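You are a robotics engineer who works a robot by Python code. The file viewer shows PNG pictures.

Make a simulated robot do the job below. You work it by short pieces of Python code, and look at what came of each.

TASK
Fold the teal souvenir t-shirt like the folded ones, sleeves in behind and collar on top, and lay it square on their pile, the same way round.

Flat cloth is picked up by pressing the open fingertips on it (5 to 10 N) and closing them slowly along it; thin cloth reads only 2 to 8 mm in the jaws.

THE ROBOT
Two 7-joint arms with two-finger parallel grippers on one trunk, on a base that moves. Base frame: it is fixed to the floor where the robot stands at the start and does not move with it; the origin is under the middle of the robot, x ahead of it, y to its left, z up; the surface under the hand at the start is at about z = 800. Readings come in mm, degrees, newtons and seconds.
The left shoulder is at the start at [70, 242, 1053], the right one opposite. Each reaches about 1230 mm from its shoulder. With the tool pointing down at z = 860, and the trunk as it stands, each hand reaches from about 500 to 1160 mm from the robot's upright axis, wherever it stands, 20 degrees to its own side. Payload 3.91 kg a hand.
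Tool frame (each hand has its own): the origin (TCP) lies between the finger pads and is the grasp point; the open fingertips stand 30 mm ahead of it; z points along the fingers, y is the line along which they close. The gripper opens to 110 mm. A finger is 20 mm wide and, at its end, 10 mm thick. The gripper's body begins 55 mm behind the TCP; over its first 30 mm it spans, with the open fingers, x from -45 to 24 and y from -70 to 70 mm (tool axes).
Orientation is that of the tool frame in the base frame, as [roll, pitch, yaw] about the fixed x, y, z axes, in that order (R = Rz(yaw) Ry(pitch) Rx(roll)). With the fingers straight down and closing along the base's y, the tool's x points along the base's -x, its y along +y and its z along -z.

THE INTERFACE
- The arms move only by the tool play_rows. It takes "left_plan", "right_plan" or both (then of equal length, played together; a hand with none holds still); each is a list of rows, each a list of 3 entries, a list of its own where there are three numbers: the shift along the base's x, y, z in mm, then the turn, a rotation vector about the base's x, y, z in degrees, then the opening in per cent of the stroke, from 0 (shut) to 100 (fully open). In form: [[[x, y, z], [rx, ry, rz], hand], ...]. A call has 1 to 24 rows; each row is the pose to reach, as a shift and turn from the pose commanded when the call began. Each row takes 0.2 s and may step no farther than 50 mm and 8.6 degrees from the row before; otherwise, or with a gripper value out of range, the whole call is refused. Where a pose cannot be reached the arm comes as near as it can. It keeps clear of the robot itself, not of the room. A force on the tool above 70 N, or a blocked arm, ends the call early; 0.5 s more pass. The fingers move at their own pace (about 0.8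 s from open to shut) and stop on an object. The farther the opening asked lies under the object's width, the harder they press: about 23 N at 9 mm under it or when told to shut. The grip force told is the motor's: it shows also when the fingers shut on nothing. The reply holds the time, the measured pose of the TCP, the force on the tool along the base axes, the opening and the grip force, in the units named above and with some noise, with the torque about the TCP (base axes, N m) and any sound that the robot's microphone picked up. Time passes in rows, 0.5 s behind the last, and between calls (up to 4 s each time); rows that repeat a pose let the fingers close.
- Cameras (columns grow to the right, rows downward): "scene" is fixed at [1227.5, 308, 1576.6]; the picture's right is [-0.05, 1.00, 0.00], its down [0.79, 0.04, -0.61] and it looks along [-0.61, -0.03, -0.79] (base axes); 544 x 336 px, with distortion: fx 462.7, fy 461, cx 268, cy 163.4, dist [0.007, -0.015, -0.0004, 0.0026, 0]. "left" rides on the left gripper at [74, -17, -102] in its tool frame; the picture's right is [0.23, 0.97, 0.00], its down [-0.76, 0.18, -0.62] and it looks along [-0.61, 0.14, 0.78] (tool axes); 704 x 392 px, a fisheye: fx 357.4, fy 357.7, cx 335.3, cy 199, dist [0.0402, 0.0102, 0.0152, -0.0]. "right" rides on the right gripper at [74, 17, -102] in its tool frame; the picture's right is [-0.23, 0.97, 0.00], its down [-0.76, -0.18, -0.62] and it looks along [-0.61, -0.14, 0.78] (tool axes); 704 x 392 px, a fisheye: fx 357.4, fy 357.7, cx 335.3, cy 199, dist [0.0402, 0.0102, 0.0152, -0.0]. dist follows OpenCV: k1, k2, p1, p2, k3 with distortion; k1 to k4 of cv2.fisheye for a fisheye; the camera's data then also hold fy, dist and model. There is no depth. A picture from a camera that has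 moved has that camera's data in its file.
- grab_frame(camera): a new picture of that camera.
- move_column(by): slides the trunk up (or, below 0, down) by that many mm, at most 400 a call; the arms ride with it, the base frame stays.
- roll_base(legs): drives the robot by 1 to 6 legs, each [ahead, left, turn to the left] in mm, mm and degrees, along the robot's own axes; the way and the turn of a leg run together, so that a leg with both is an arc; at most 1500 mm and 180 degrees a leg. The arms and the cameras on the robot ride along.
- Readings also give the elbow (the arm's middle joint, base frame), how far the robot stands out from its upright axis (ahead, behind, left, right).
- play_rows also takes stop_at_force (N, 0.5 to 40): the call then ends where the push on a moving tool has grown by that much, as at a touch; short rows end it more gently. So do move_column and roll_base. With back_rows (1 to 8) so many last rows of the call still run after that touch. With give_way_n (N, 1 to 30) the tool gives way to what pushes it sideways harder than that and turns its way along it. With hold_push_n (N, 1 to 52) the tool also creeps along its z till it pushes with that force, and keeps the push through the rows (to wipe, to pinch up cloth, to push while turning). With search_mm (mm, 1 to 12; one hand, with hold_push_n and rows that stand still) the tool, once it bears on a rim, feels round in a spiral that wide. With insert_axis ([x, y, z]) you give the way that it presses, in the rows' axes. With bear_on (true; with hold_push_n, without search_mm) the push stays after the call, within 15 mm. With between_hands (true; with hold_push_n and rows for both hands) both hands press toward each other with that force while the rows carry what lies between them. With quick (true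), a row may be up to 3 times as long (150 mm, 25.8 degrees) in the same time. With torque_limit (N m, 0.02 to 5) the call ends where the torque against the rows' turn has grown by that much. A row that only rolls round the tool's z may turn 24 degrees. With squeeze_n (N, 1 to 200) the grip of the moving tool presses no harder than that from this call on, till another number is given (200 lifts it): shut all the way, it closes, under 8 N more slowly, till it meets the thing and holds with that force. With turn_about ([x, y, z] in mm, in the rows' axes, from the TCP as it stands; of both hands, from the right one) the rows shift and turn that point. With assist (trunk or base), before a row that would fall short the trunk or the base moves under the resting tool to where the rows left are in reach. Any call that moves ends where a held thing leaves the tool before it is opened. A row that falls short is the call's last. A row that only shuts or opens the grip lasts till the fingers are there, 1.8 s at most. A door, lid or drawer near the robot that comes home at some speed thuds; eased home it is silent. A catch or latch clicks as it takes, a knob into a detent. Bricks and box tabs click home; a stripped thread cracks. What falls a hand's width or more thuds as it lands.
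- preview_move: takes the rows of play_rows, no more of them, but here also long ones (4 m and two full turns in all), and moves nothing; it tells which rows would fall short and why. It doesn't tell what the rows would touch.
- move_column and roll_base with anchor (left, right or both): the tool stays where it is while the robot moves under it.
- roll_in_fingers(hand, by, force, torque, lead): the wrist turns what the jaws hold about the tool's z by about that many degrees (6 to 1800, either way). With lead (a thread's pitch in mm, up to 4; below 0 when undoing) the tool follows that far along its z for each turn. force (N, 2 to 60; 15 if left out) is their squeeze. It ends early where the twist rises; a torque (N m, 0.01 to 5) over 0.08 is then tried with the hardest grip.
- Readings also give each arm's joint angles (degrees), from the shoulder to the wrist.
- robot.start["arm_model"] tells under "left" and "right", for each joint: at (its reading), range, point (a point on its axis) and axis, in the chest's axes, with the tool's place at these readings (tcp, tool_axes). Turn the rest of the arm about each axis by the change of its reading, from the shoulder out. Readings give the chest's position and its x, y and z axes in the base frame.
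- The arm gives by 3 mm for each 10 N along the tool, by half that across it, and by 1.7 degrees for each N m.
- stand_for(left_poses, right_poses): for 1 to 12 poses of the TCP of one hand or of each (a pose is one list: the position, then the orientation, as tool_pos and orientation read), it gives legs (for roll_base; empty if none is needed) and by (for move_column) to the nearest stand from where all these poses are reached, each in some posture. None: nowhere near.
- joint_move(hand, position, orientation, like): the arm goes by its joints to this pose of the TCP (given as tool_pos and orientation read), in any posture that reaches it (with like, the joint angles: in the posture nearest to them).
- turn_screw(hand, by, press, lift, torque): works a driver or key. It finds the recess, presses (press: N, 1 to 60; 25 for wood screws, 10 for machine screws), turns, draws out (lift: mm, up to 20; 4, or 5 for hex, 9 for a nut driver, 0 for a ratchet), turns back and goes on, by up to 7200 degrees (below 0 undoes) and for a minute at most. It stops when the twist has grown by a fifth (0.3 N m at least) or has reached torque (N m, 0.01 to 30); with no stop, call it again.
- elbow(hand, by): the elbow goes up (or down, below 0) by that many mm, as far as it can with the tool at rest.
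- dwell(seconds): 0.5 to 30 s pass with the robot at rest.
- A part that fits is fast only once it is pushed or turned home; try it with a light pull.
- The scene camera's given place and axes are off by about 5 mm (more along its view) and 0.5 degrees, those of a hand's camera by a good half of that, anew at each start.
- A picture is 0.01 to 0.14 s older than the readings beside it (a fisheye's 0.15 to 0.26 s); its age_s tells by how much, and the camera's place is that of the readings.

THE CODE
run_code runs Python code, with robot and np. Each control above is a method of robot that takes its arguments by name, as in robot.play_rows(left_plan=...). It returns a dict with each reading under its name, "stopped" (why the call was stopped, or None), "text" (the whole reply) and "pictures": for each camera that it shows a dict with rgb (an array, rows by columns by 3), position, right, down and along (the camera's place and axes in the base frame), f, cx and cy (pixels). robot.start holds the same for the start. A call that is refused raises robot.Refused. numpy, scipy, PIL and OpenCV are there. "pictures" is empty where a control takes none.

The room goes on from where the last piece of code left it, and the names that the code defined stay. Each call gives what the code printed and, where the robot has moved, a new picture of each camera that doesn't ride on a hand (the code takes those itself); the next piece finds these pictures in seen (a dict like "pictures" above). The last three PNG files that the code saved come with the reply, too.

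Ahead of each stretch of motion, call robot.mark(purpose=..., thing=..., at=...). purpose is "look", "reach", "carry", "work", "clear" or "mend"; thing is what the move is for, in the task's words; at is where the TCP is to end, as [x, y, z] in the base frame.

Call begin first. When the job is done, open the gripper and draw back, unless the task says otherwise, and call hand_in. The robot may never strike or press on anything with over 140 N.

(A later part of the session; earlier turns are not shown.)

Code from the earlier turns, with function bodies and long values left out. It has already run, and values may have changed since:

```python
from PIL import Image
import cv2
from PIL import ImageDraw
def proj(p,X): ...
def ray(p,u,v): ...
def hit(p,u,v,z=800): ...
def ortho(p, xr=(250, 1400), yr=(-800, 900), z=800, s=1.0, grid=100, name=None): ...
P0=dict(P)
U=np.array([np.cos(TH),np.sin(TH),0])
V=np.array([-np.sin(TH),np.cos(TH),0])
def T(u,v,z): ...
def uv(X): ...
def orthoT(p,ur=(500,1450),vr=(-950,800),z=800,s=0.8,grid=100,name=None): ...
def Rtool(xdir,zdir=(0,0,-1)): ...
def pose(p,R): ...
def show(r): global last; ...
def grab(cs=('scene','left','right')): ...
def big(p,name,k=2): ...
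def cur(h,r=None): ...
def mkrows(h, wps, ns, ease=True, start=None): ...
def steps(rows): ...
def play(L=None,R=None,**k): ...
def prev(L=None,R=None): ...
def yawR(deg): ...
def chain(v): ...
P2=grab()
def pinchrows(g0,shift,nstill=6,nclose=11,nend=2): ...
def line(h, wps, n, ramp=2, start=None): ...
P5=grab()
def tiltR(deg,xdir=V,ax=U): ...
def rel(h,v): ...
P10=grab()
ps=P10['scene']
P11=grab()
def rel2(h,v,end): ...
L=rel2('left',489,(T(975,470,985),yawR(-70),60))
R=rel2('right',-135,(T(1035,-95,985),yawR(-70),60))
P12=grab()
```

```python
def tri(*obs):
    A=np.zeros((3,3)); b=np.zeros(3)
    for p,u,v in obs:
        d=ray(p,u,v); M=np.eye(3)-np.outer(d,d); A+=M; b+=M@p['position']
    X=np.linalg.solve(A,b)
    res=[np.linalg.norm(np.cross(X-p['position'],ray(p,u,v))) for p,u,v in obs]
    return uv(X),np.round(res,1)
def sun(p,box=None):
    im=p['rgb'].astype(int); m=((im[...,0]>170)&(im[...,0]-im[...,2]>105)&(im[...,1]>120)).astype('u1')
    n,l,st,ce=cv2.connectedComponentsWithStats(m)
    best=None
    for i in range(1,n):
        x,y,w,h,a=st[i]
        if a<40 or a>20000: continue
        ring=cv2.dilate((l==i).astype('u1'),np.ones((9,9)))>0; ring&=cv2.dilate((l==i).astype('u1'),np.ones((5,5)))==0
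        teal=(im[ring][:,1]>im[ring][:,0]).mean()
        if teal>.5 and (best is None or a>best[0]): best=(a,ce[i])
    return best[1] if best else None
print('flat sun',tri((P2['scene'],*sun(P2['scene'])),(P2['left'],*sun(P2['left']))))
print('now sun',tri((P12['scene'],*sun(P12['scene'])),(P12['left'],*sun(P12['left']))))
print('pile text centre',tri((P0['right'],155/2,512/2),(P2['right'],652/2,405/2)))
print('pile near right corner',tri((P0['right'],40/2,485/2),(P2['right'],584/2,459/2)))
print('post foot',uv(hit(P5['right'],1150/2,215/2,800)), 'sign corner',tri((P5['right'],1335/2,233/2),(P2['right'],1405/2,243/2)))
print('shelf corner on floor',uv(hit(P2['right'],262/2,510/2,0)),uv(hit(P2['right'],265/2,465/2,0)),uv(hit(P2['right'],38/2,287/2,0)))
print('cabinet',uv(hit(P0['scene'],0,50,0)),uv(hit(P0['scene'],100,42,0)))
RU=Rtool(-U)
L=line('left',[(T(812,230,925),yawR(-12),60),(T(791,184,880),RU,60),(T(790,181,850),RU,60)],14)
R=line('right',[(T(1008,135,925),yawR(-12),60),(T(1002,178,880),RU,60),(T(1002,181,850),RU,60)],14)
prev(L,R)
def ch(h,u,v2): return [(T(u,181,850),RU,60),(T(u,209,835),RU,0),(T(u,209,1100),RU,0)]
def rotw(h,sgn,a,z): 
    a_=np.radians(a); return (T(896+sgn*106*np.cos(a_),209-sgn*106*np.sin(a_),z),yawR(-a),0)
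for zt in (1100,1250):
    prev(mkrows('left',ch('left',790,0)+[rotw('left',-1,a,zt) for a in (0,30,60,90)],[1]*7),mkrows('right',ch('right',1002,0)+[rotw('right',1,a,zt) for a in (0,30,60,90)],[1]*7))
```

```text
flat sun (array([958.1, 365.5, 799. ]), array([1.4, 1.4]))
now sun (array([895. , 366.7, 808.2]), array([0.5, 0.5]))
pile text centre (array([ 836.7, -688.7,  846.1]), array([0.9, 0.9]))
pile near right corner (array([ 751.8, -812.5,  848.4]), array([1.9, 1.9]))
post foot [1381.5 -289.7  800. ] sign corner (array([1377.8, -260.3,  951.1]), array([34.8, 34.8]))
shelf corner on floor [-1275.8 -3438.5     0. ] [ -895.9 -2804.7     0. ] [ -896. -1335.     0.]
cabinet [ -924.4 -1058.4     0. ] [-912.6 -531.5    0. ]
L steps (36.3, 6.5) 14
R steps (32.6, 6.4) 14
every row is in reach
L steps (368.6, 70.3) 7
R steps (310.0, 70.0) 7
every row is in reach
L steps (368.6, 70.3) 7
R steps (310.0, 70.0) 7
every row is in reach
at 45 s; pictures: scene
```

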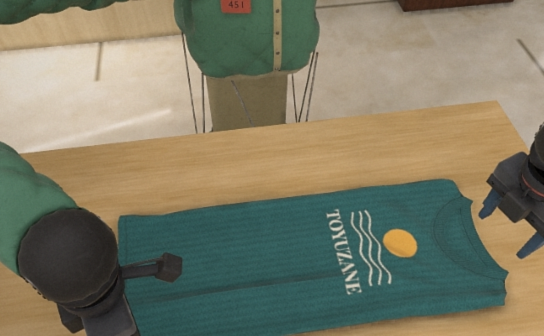

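```python
robot.mark(purpose='reach',thing='teal souvenir t-shirt',at=T(1002,181,835).tolist())
r=play(L,R)
P13=grab()
big(P13['left'],'a.png'); big(P13['right'],'b.png')
```

```text
stopped: None clock 48.7
left uvz [791.6 181.2 847.9] ori [-179.8, -0.2, -169.0] F [0.5 0.  0.2] w 66.7 gf 0.1 elb [ 716.8  618.6 1281. ] q [119.3, 25.2, -122.7, 122.7, 103.6, -60.5, 86.3]
right uvz [1003.3  181.   848.3] ori [179.9, 0.1, -169.0] F [-0.1 -0.3 -0.1] w 66.0 gf 0.0 elb [ 766.1 -254.7 1150. ] q [102.2, 23.8, -107.1, 93.6, -79.9, 77.1, -112.8]
at 49 s; pictures: scene, a.png, b.png
```

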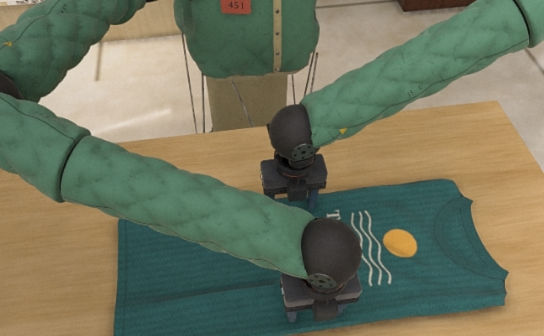

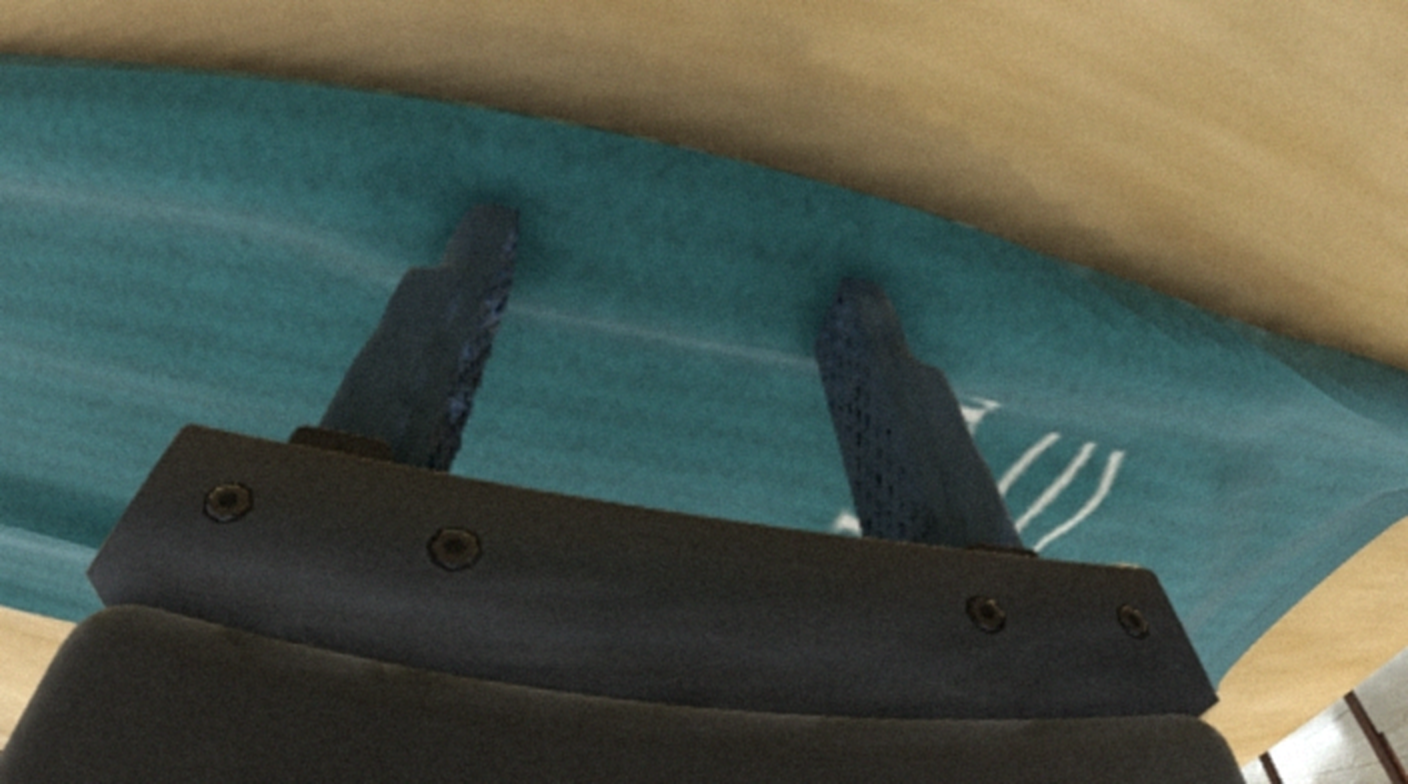

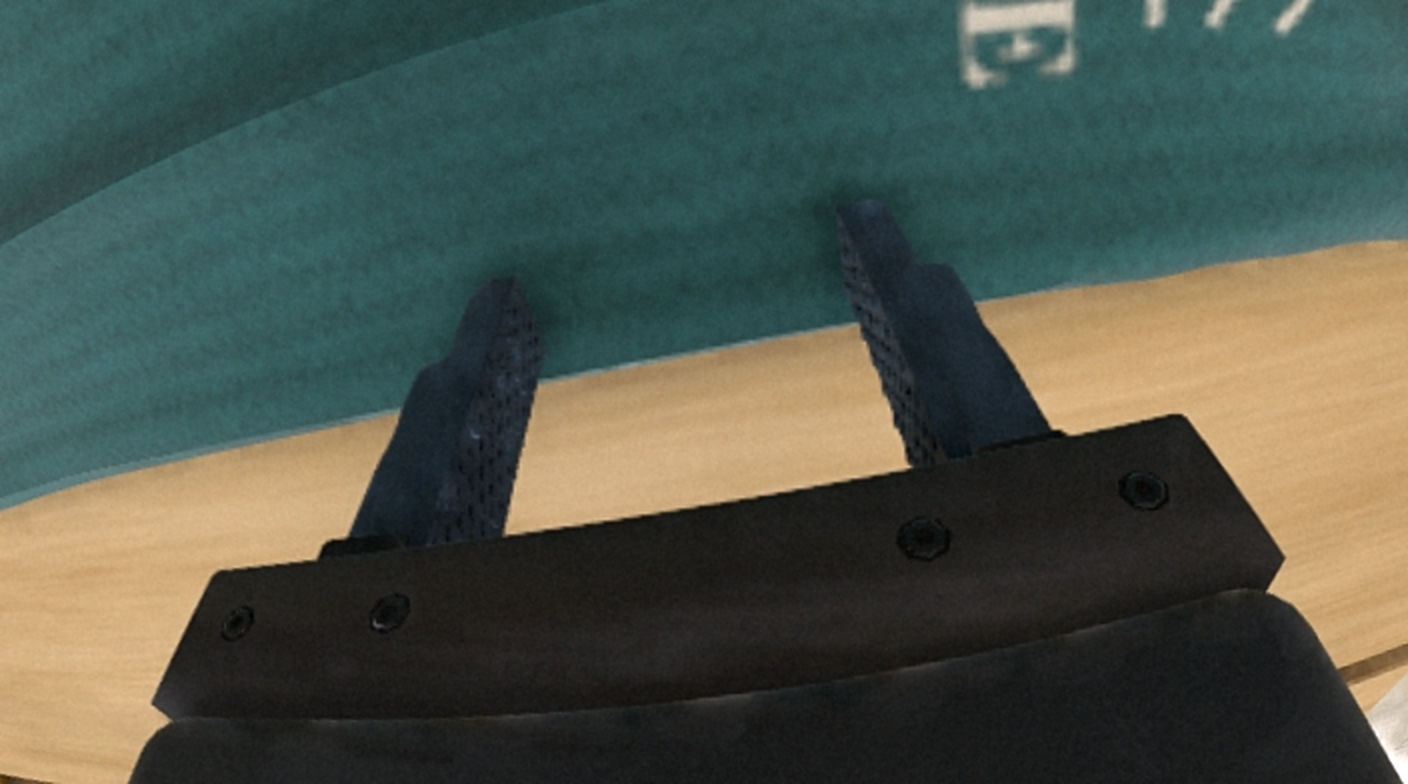

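```python
robot.mark(purpose='reach',thing='teal souvenir t-shirt',at=T(1002,207,835).tolist())
rows=pinchrows(60,26*V,nstill=7,nclose=13,nend=3)
r=play(rows,rows,hold_push_n=8)
P14=grab()
big(P14['left'],'a.png'); big(P14['right'],'b.png'); big(P14['scene'],'c.png')
```

```text
stopped: None clock 53.4
left uvz [791.1 205.9 835.2] ori [-179.7, 0.2, -168.4] F [ 0.5 -3.   8. ] w 9.0 gf 21.6 elb [ 711.1  641.1 1271. ] q [118.6, 27.7, -124.1, 124.0, 101.0, -60.1, 86.4]
right uvz [1003.7  206.5  835. ] ori [179.9, 0.3, -168.9] F [-0.2 -2.7  7.6] w 8.1 gf 22.5 elb [ 775.7 -232.1 1140. ] q [100.9, 21.4, -106.9, 92.0, -80.8, 76.5, -111.9]
at 53 s; pictures: scene, a.png, b.png, c.png
```

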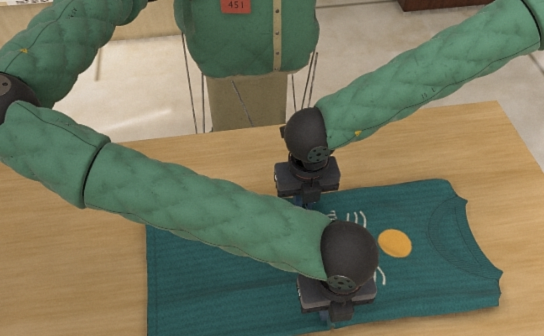

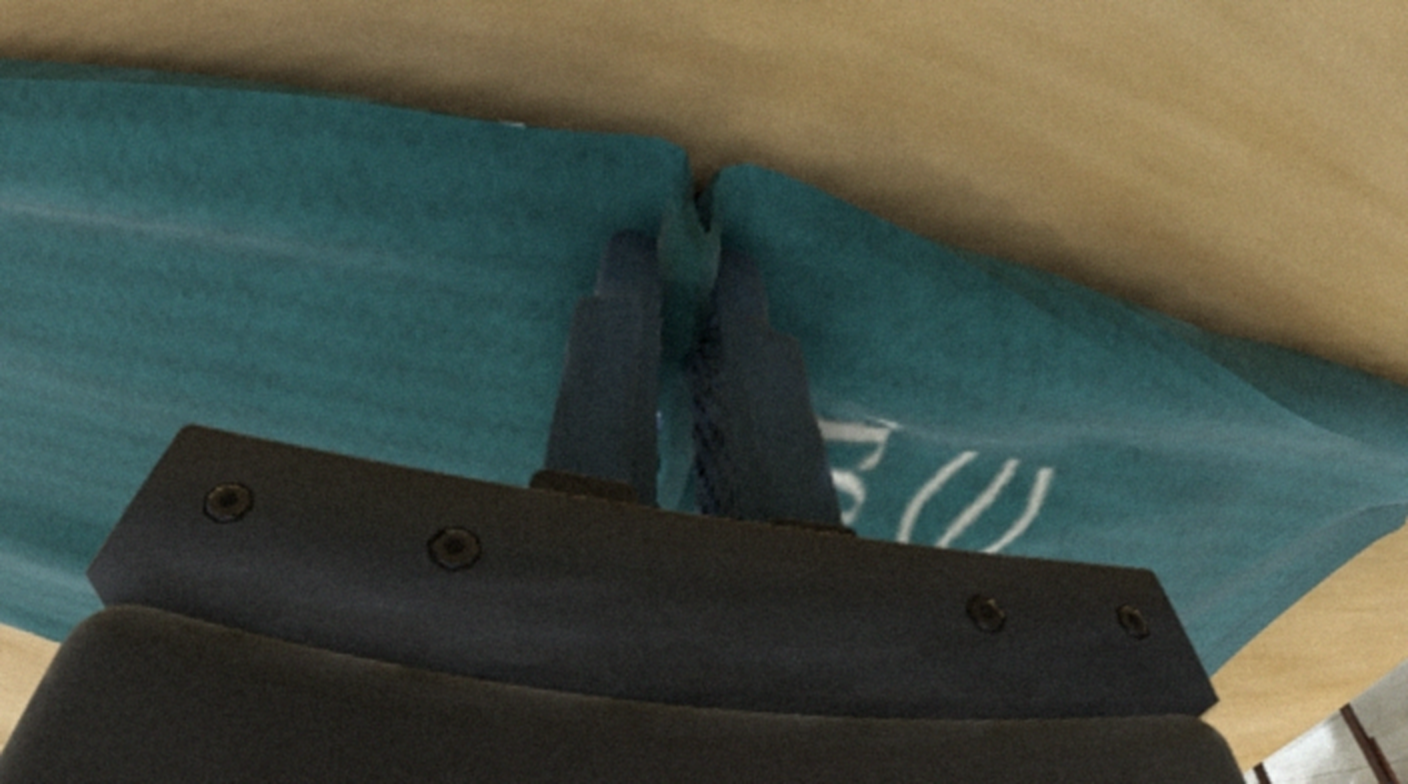

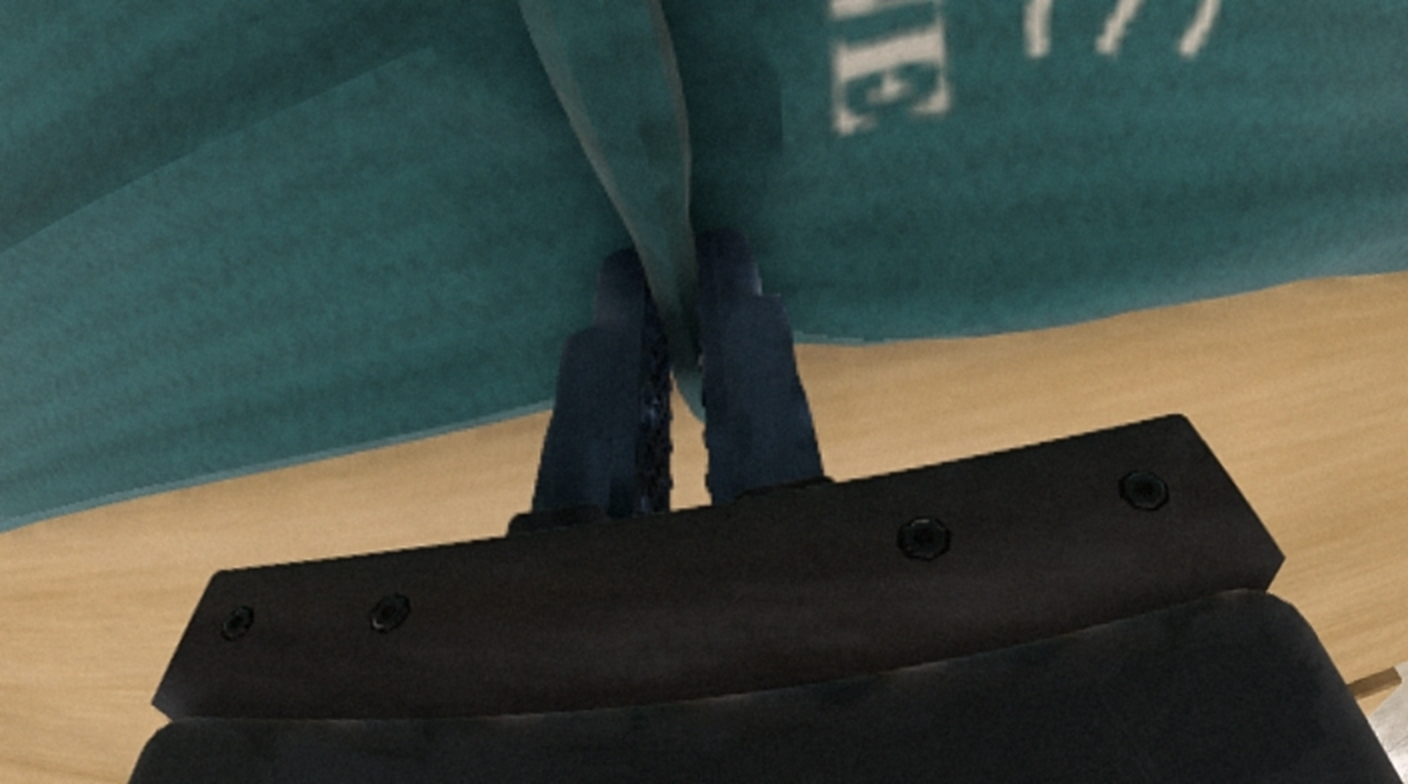

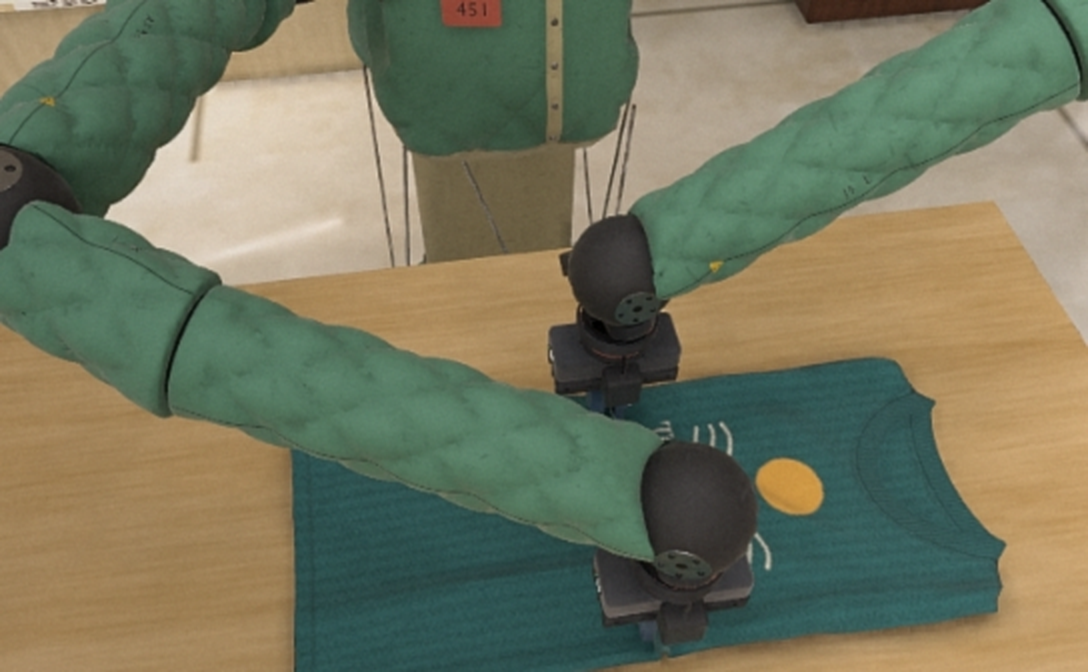

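```python
robot.mark(purpose='work',thing='teal souvenir t-shirt',at=T(1004,207,1200).tolist())
L=line('left',[(T(790,207,1200),RU,0)],18)
R=line('right',[(T(1005,207,1200),RU,0)],18)
prev(L,R)
r=play(L,R)
P15=grab()
big(P15['left'],'a.png'); big(P15['right'],'b.png'); big(P15['scene'],'c.png')
```

```text
L steps (22.8, 0.0) 18
R steps (22.8, 0.0) 18
every row is in reach
stopped: None clock 58.2
left uvz [ 790.   208.2 1197.2] ori [179.7, -0.2, -168.8] F [ 0.6  0.1 -0.8] w 9.0 gf 21.9 elb [ 594.9  672.3 1402. ] q [138.1, 31.9, -107.2, 111.4, 130.5, -86.5, 71.9]
right uvz [1004.1  208.  1195.8] ori [179.8, -0.3, -168.8] F [-0.1 -0.2 -0.7] w 8.1 gf 22.3 elb [ 726.4 -208.1 1303. ] q [118.9, 18.9, -95.7, 79.6, -63.8, 98.3, -118.7]
at 58 s; pictures: scene, a.png, b.png, c.png
```

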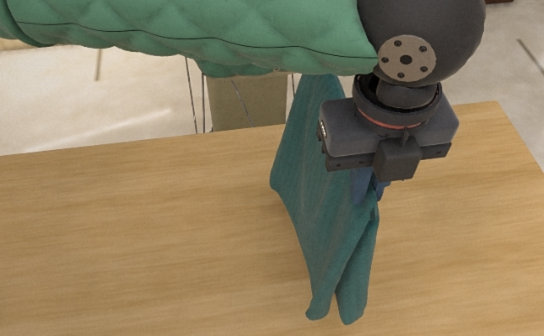

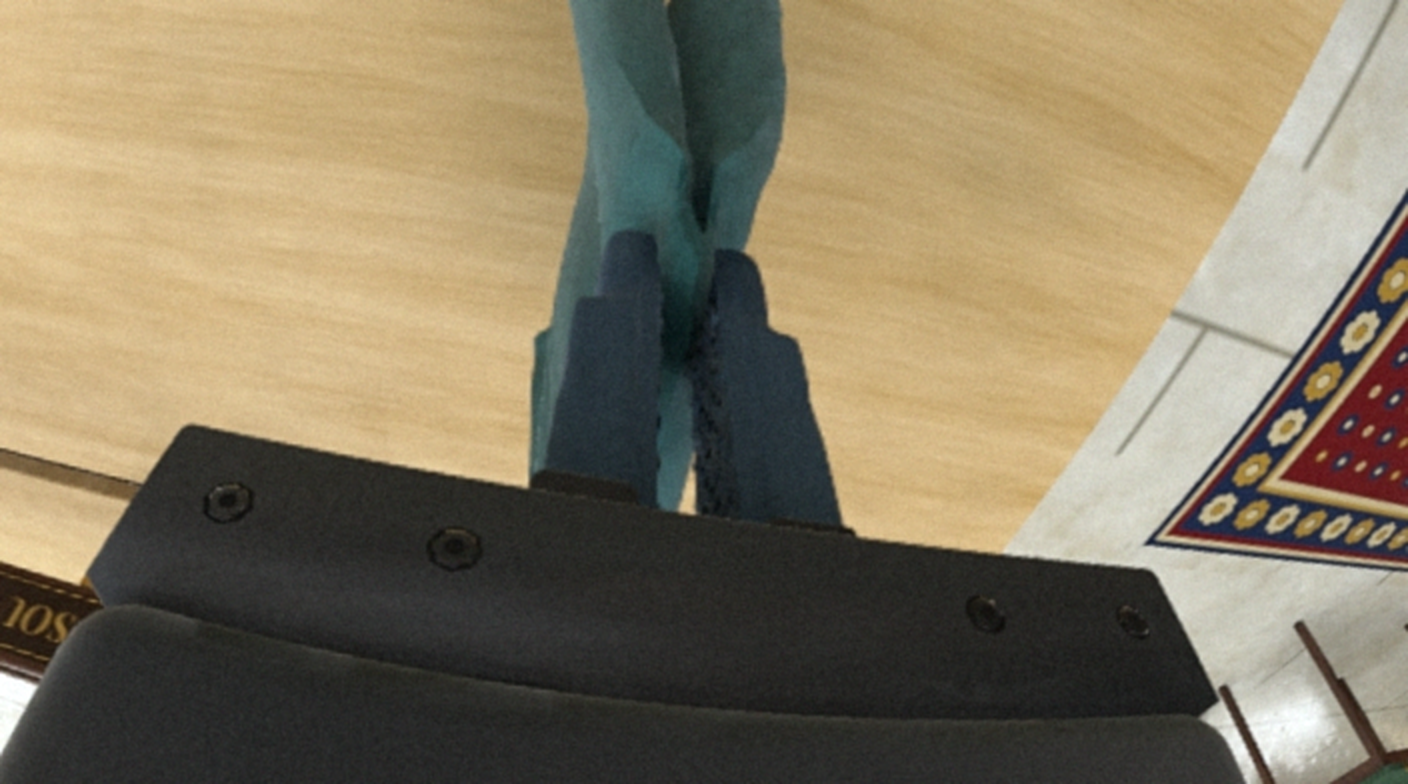

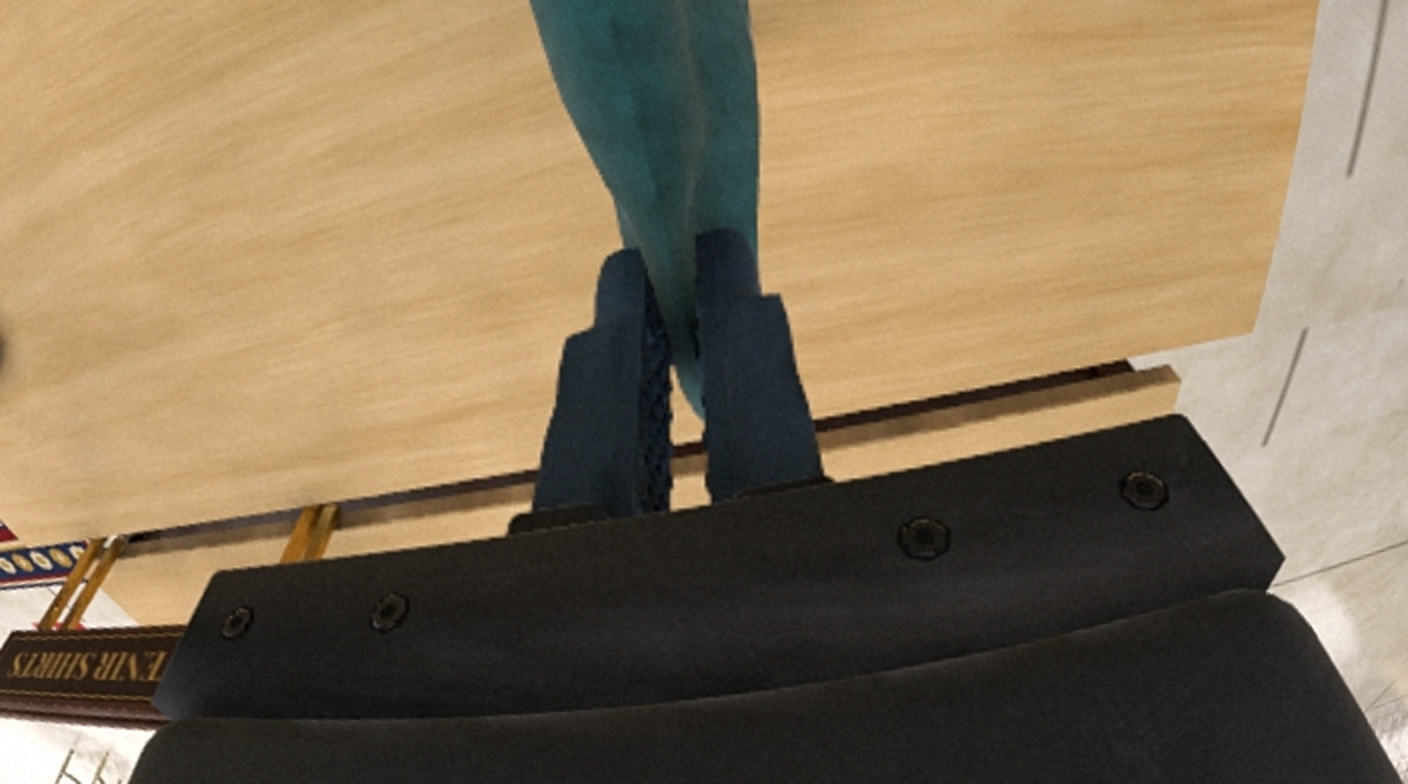

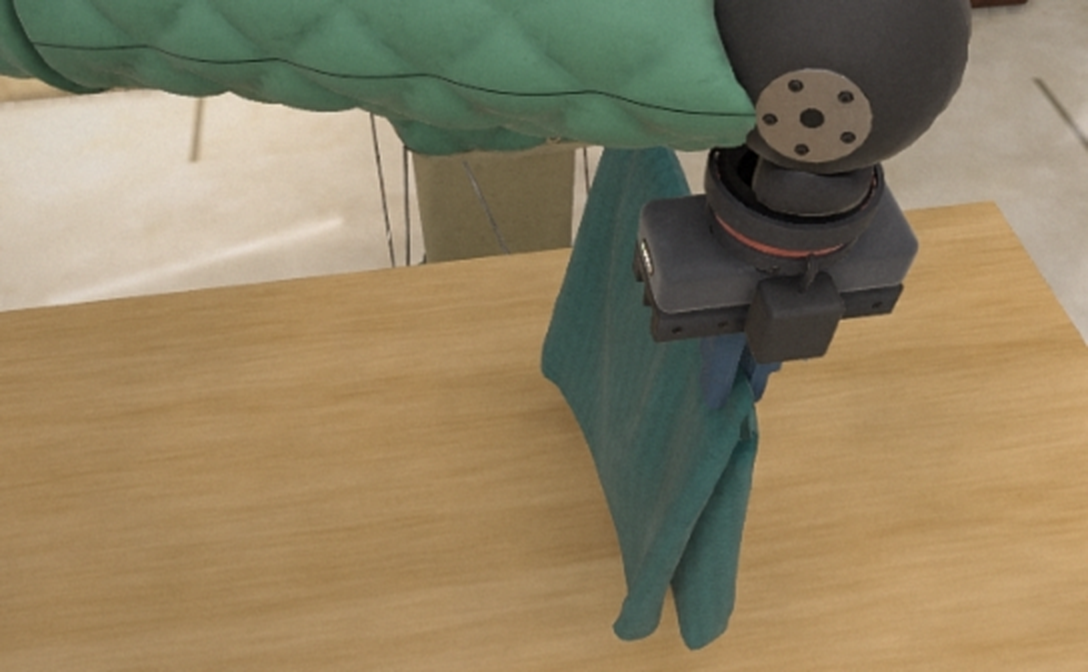

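```python
def ease(n,ramp=2):
    w=np.array([min(1,(i+1)/(ramp+1),(n-i)/(ramp+1)) for i in range(n)]); return np.cumsum(w)/w.sum()
def absrows(h,poses,g):
    p0,R0=cur(h)
    return [[(p-p0).round(2).tolist(),np.degrees((R*R0.inv()).as_rotvec()).round(2).tolist(),float(gg)] for (p,R),gg in zip(poses,np.broadcast_to(g,len(poses)))]
HW=107.3
Lp=[];Rp=[]
for a in ease(18,3):
    ang=np.radians(92.5*a); c=T(897+(985-897)*a,208+(150-208)*a,1198+(1252-1198)*min(1,a*1.6))
    d=np.cos(ang)*U-np.sin(ang)*V
    Lp.append((c-HW*d,yawR(-92.5*a))); Rp.append((c+HW*d,yawR(-92.5*a)))
L=absrows('left',Lp,0); R=absrows('right',Rp,0)
prev(L,R)
robot.mark(purpose='carry',thing='teal souvenir t-shirt',at=T(775,-800,890).tolist())
r=play(L,R)
P16=grab()
big(P16['left'],'a.png'); big(P16['right'],'b.png'); big(P16['scene'],'c.png')
```

```text
L steps (17.3, 6.2) 18
R steps (16.6, 6.2) 18
every row is in reach
stopped: None clock 64.6
left uvz [ 989.6  257.8 1252.4] ori [-179.9, -0.1, 98.6] F [ 0.4 -0.1 -0.7] w 8.1 gf 20.0 elb [ 687.1  643.8 1312. ] q [121.9, 28.6, -94.0, 83.2, 116.5, -104.1, -35.5]
right uvz [ 980.2   41.3 1252.1] ori [-179.9, 0.0, 98.6] F [ 0.3 -0.2 -0.9] w 7.8 gf 21.4 elb [ 632.7 -321.  1362. ] q [131.5, 31.6, -108.1, 86.0, -56.2, 97.5, -36.5]
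at 65 s; pictures: scene, a.png, b.png, c.png
```

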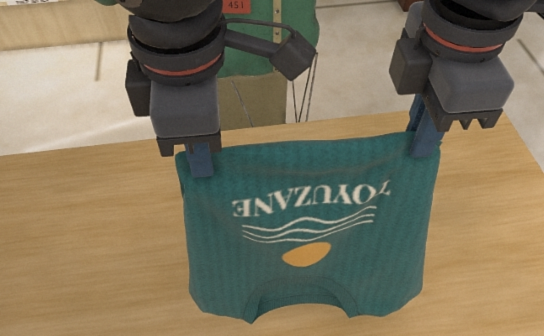

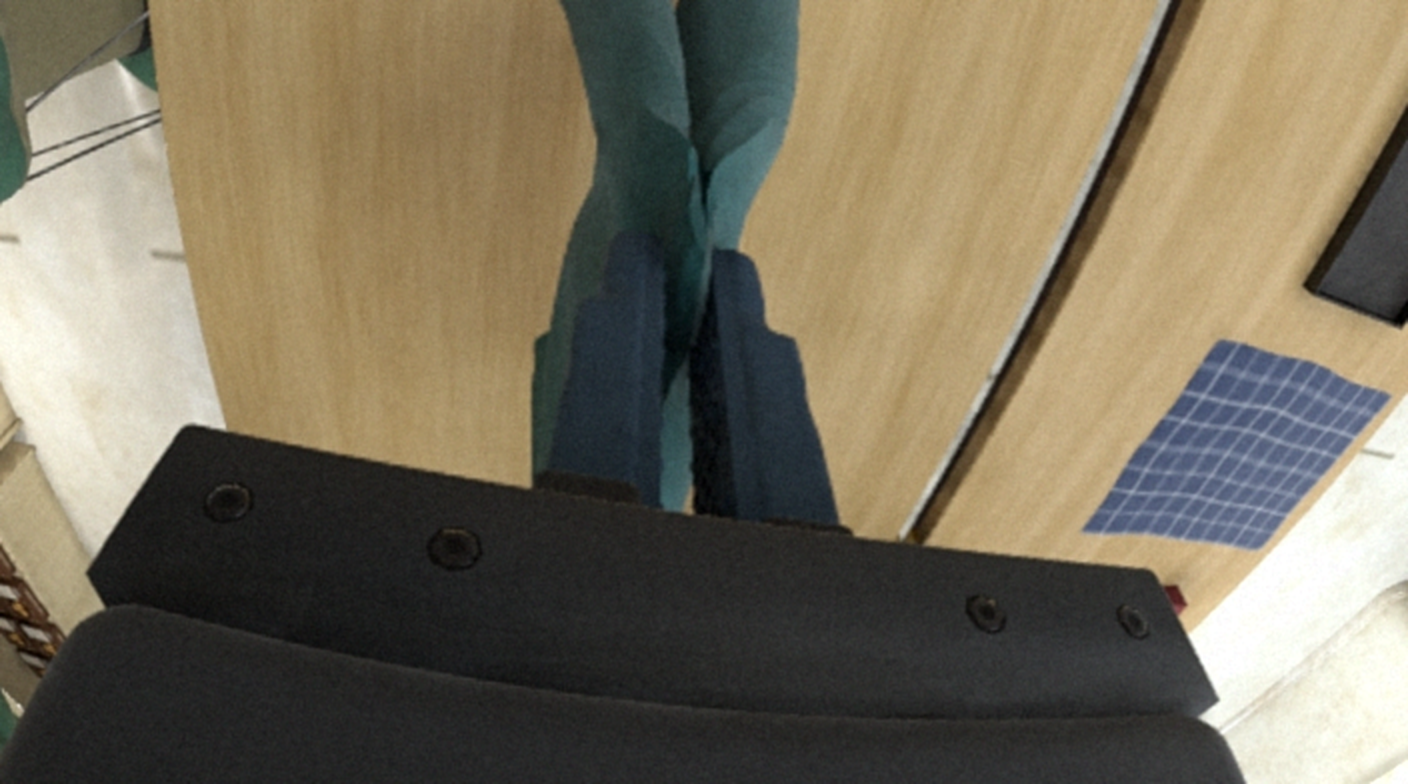

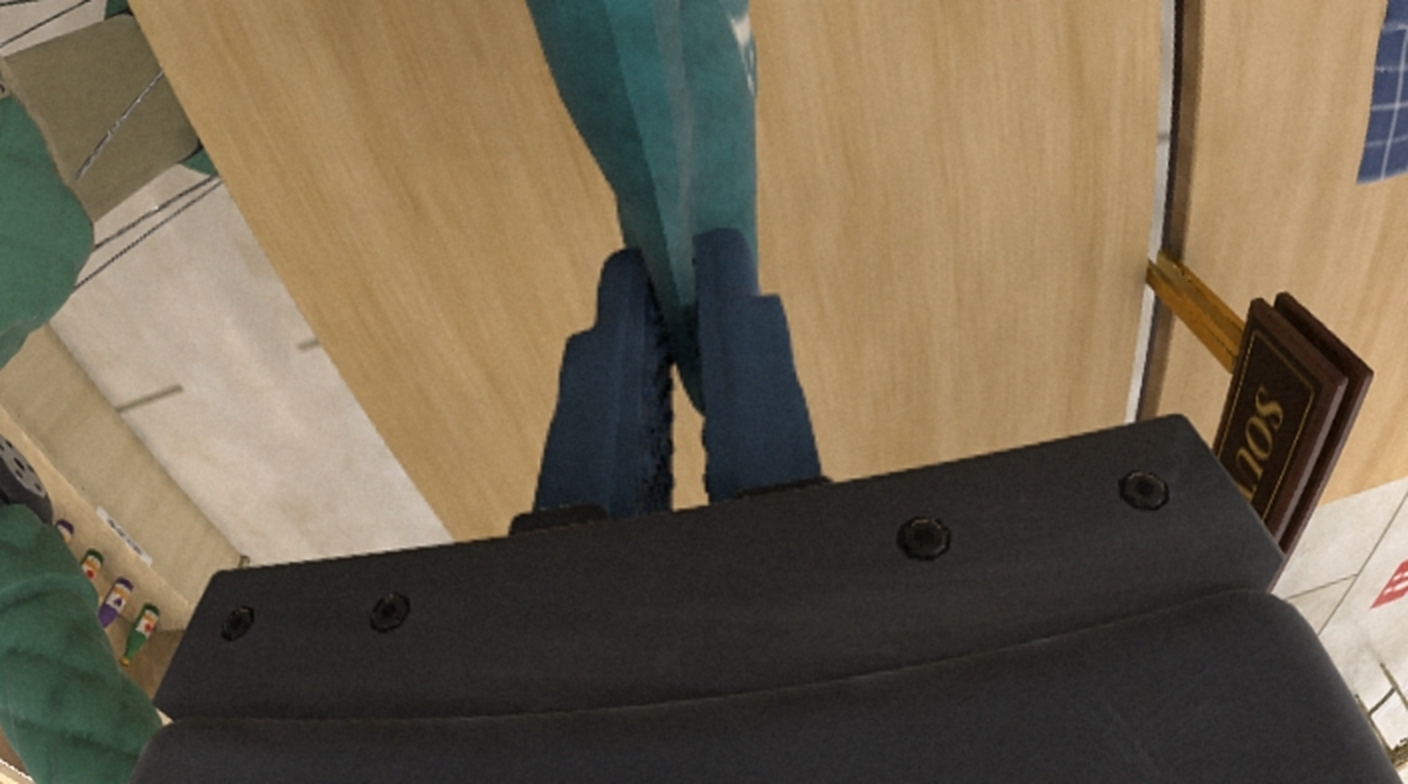

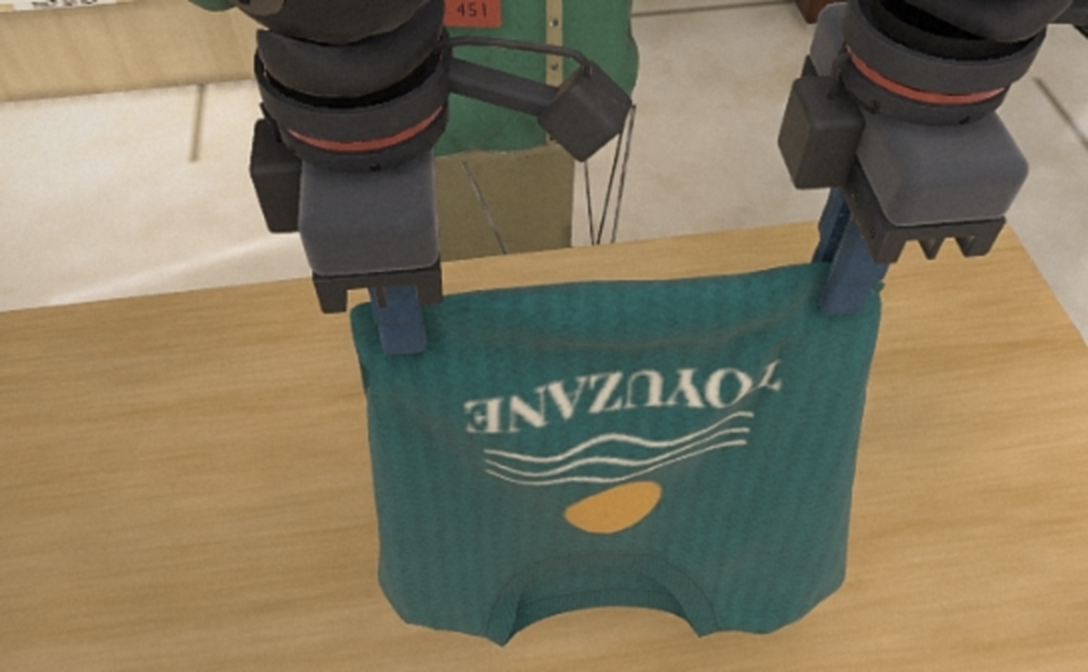

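```python
ps=P16['scene']
def hitu(p,a,b,u):
    d=ray(p,a,b); return uv(p['position']+d*(u-p['position']@U)/(d@U))
for k,(a,b) in {'colR':(503,646),'colL':(701,637),'shR':(380,590),'shL':(846,585),'topR':(351,315),'topL':(881,295),'tipR':(405,353),'tipL':(845,314)}.items(): print(k,hitu(ps,a/2,b/2,1000))
robot.mark(purpose='carry',thing='teal souvenir t-shirt',at=T(765,-800,890).tolist())
r=robot.roll_base(legs=[[-28,-852,0]]); show(r); print(uv([*r['robot x, y, heading'][:2],0]),r['robot x, y, heading'])
P17=grab(('left','right'))
big(P17['left'],'a.png'); big(P17['right'],'b.png')
orthoT(P17['left'],ur=(650,1250),vr=(-950,-400),z=848,s=1.6,grid=50,name='c.png')
```

```text
colR [1000.    75.5  802.9]
colL [1000.   252.9  749.6]
shR [1000.    -6.7  953.9]
shL [1000.   366.7  827.5]
topR [1000.    21.  1257.5]
topL [1000.   275.2 1225.7]
tipR [1000.    41.2 1224.9]
tipL [1000.   260.1 1213.5]
stopped: None clock 70.3
left uvz [ 969.9 -562.2 1252.7] ori [-179.9, -0.1, 100.3] F [ 0.3 -0.3 -0.7] w 8.1 gf 19.6 elb [ 656.6 -185.1 1312. ] q [121.9, 28.5, -94.0, 83.2, 116.5, -104.1, -35.5]
right uvz [ 967.  -778.1 1252. ] ori [-179.8, 0.0, 100.5] F [ 0.2 -0.  -0.9] w 7.8 gf 21.8 elb [  630.6 -1150.4  1362. ] q [131.5, 31.6, -108.0, 86.0, -56.2, 97.6, -36.6]
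[ 177.3 -663.7    0. ] [302.8, -616.6, 13.0]
at 71 s; pictures: scene, a.png, b.png, c.png
```

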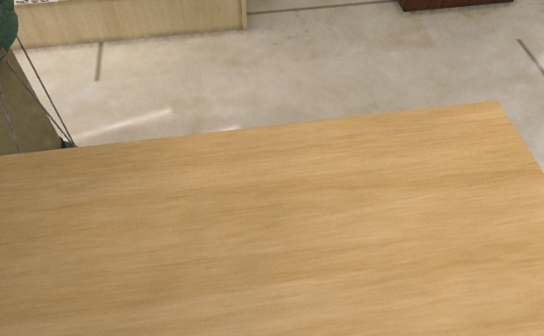

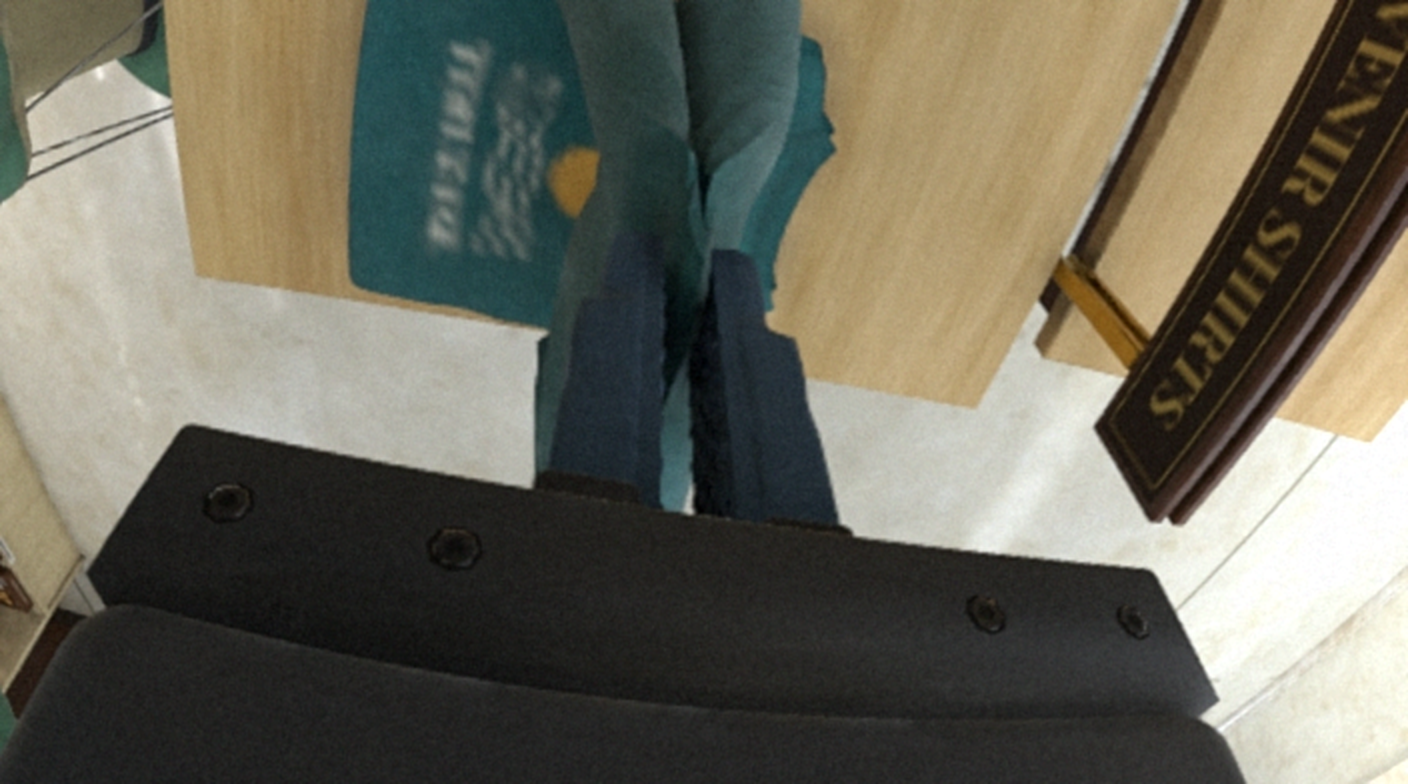

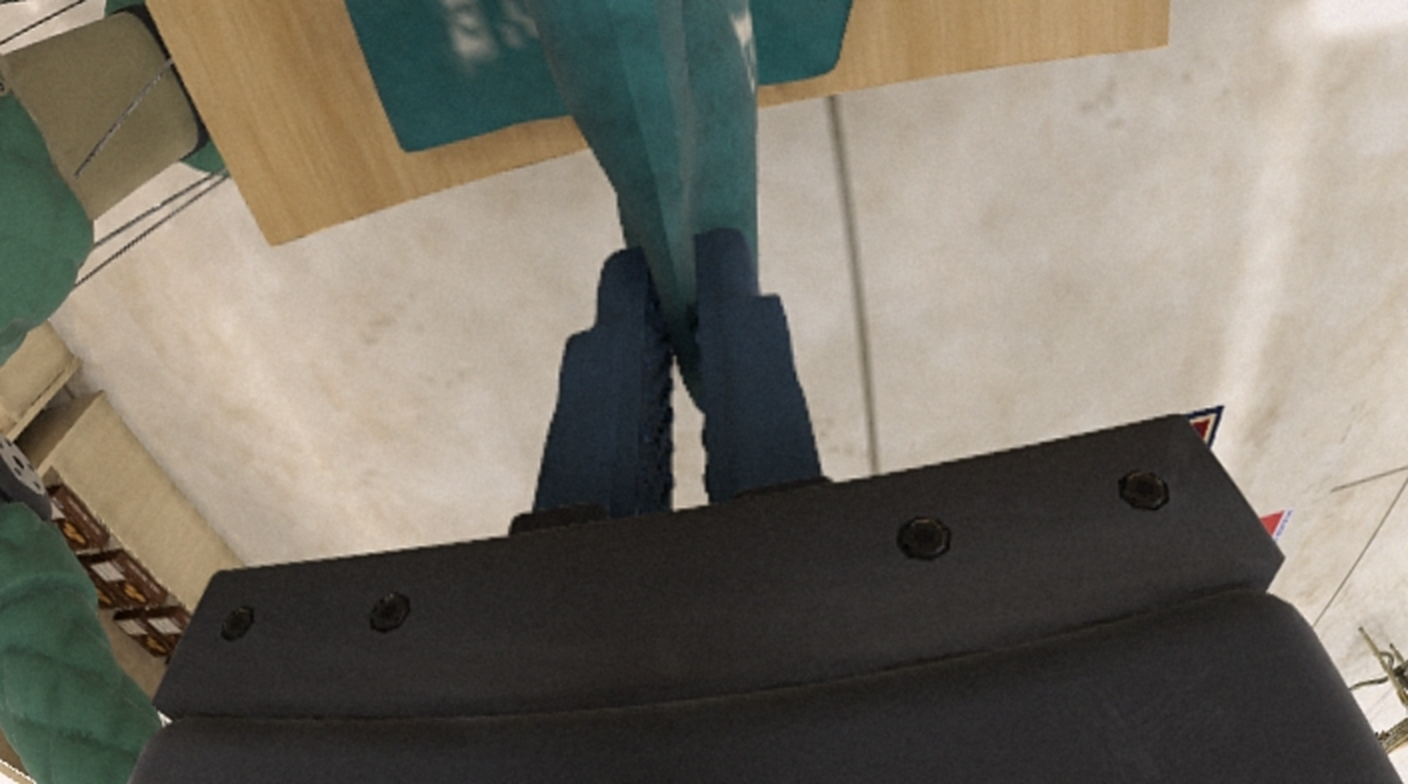

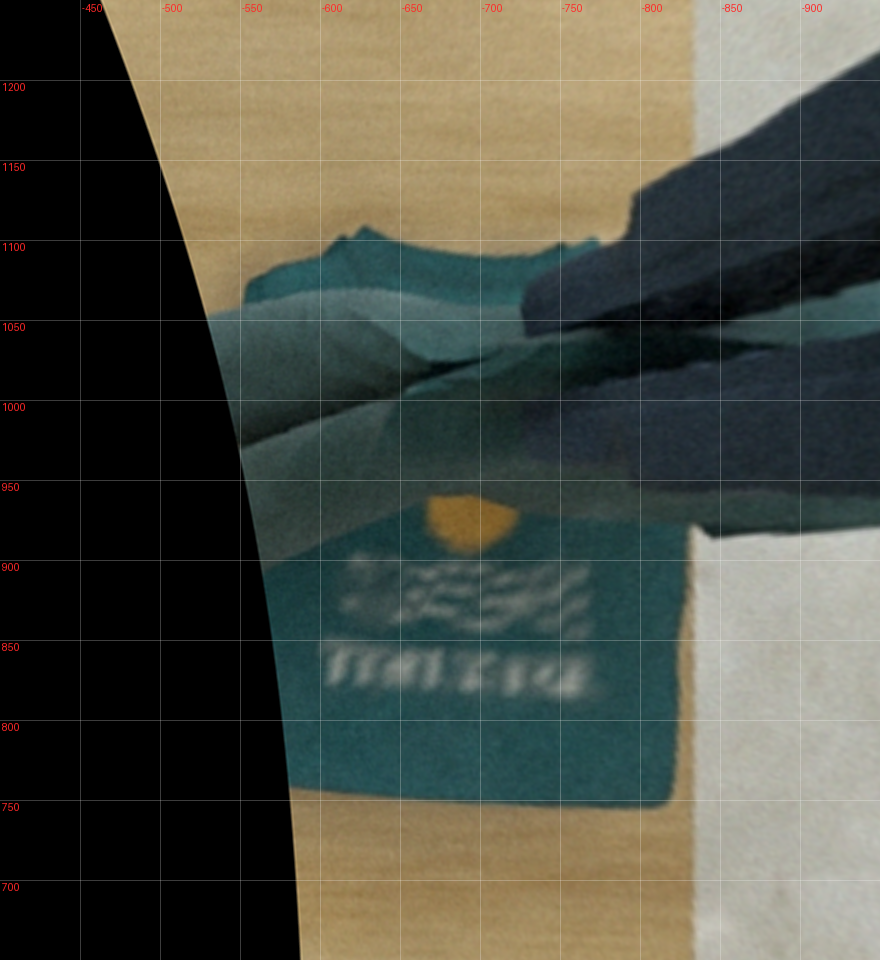

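```python
print('text centre',tri((P0['right'],155/2,512/2),(P2['right'],652/2,405/2),(P17['left'],456/2,147/2)))
print('near right corner',tri((P2['right'],584/2,459/2),(P17['left'],353/2,286/2),(P17['right'],404/2,152/2)))
print('table corner',uv(hit(P17['left'],197/2,275/2,800)),uv(hit(P17['right'],273/2,245/2,800)),uv(hit(P17['left'],977/2,407/2,800)),uv(hit(P17['right'],1168/2,44/2,800)))
def pile_pt(a,b,C,yaw):  # a along collar direction, b to the left
    y=np.radians(yaw); return C[0]+a*np.cos(y)-b*np.sin(y), C[1]+a*np.sin(y)+b*np.cos(y)
def overlay(p,C,yaw,z=848,Lh=172,Wh=136,ur=(680,1180),vr=(-900,-480),s=1.4):
    I=orthoT(p,ur=ur,vr=vr,z=z,s=s,grid=50); D=ImageDraw.Draw(I)
    q=[pile_pt(a,b,C,yaw) for a,b in[(-Lh,-Wh),(-Lh,Wh),(Lh,Wh),(Lh,-Wh),(-Lh,-Wh)]]
    D.line([((vr[1]-v)*s,(ur[1]-u)*s) for u,v in q],fill=(255,0,255))
    q=[pile_pt(a,0,C,yaw) for a in(-Lh,Lh)]
    D.line([((vr[1]-v)*s,(ur[1]-u)*s) for u,v in q],fill=(255,0,255))
    return I
def hcat(Is,name):
    O=Image.new('RGB',(sum(i.width for i in Is),max(i.height for i in Is))); x=0
    for i in Is: O.paste(i,(x,0)); x+=i.width
    O.save(name)
C=(924,-693); YAW=-3.0
hcat([overlay(p,C,YAW) for p in(P2['right'],P17['left'],P17['right'])],'a.png')
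```

```text
text centre (array([ 835. , -681.8,  849.9]), array([1.2, 1.8, 1.1]))
near right corner (array([ 750.8, -817. ,  849.7]), array([1.9, 1.5, 0.9]))
table corner [ 556.7 -865.7  800. ] [ 563.2 -867.7  800. ] [1367.1 -863.   800. ] [1373.2 -866.1  800. ]
at 71 s; pictures: a.png
```

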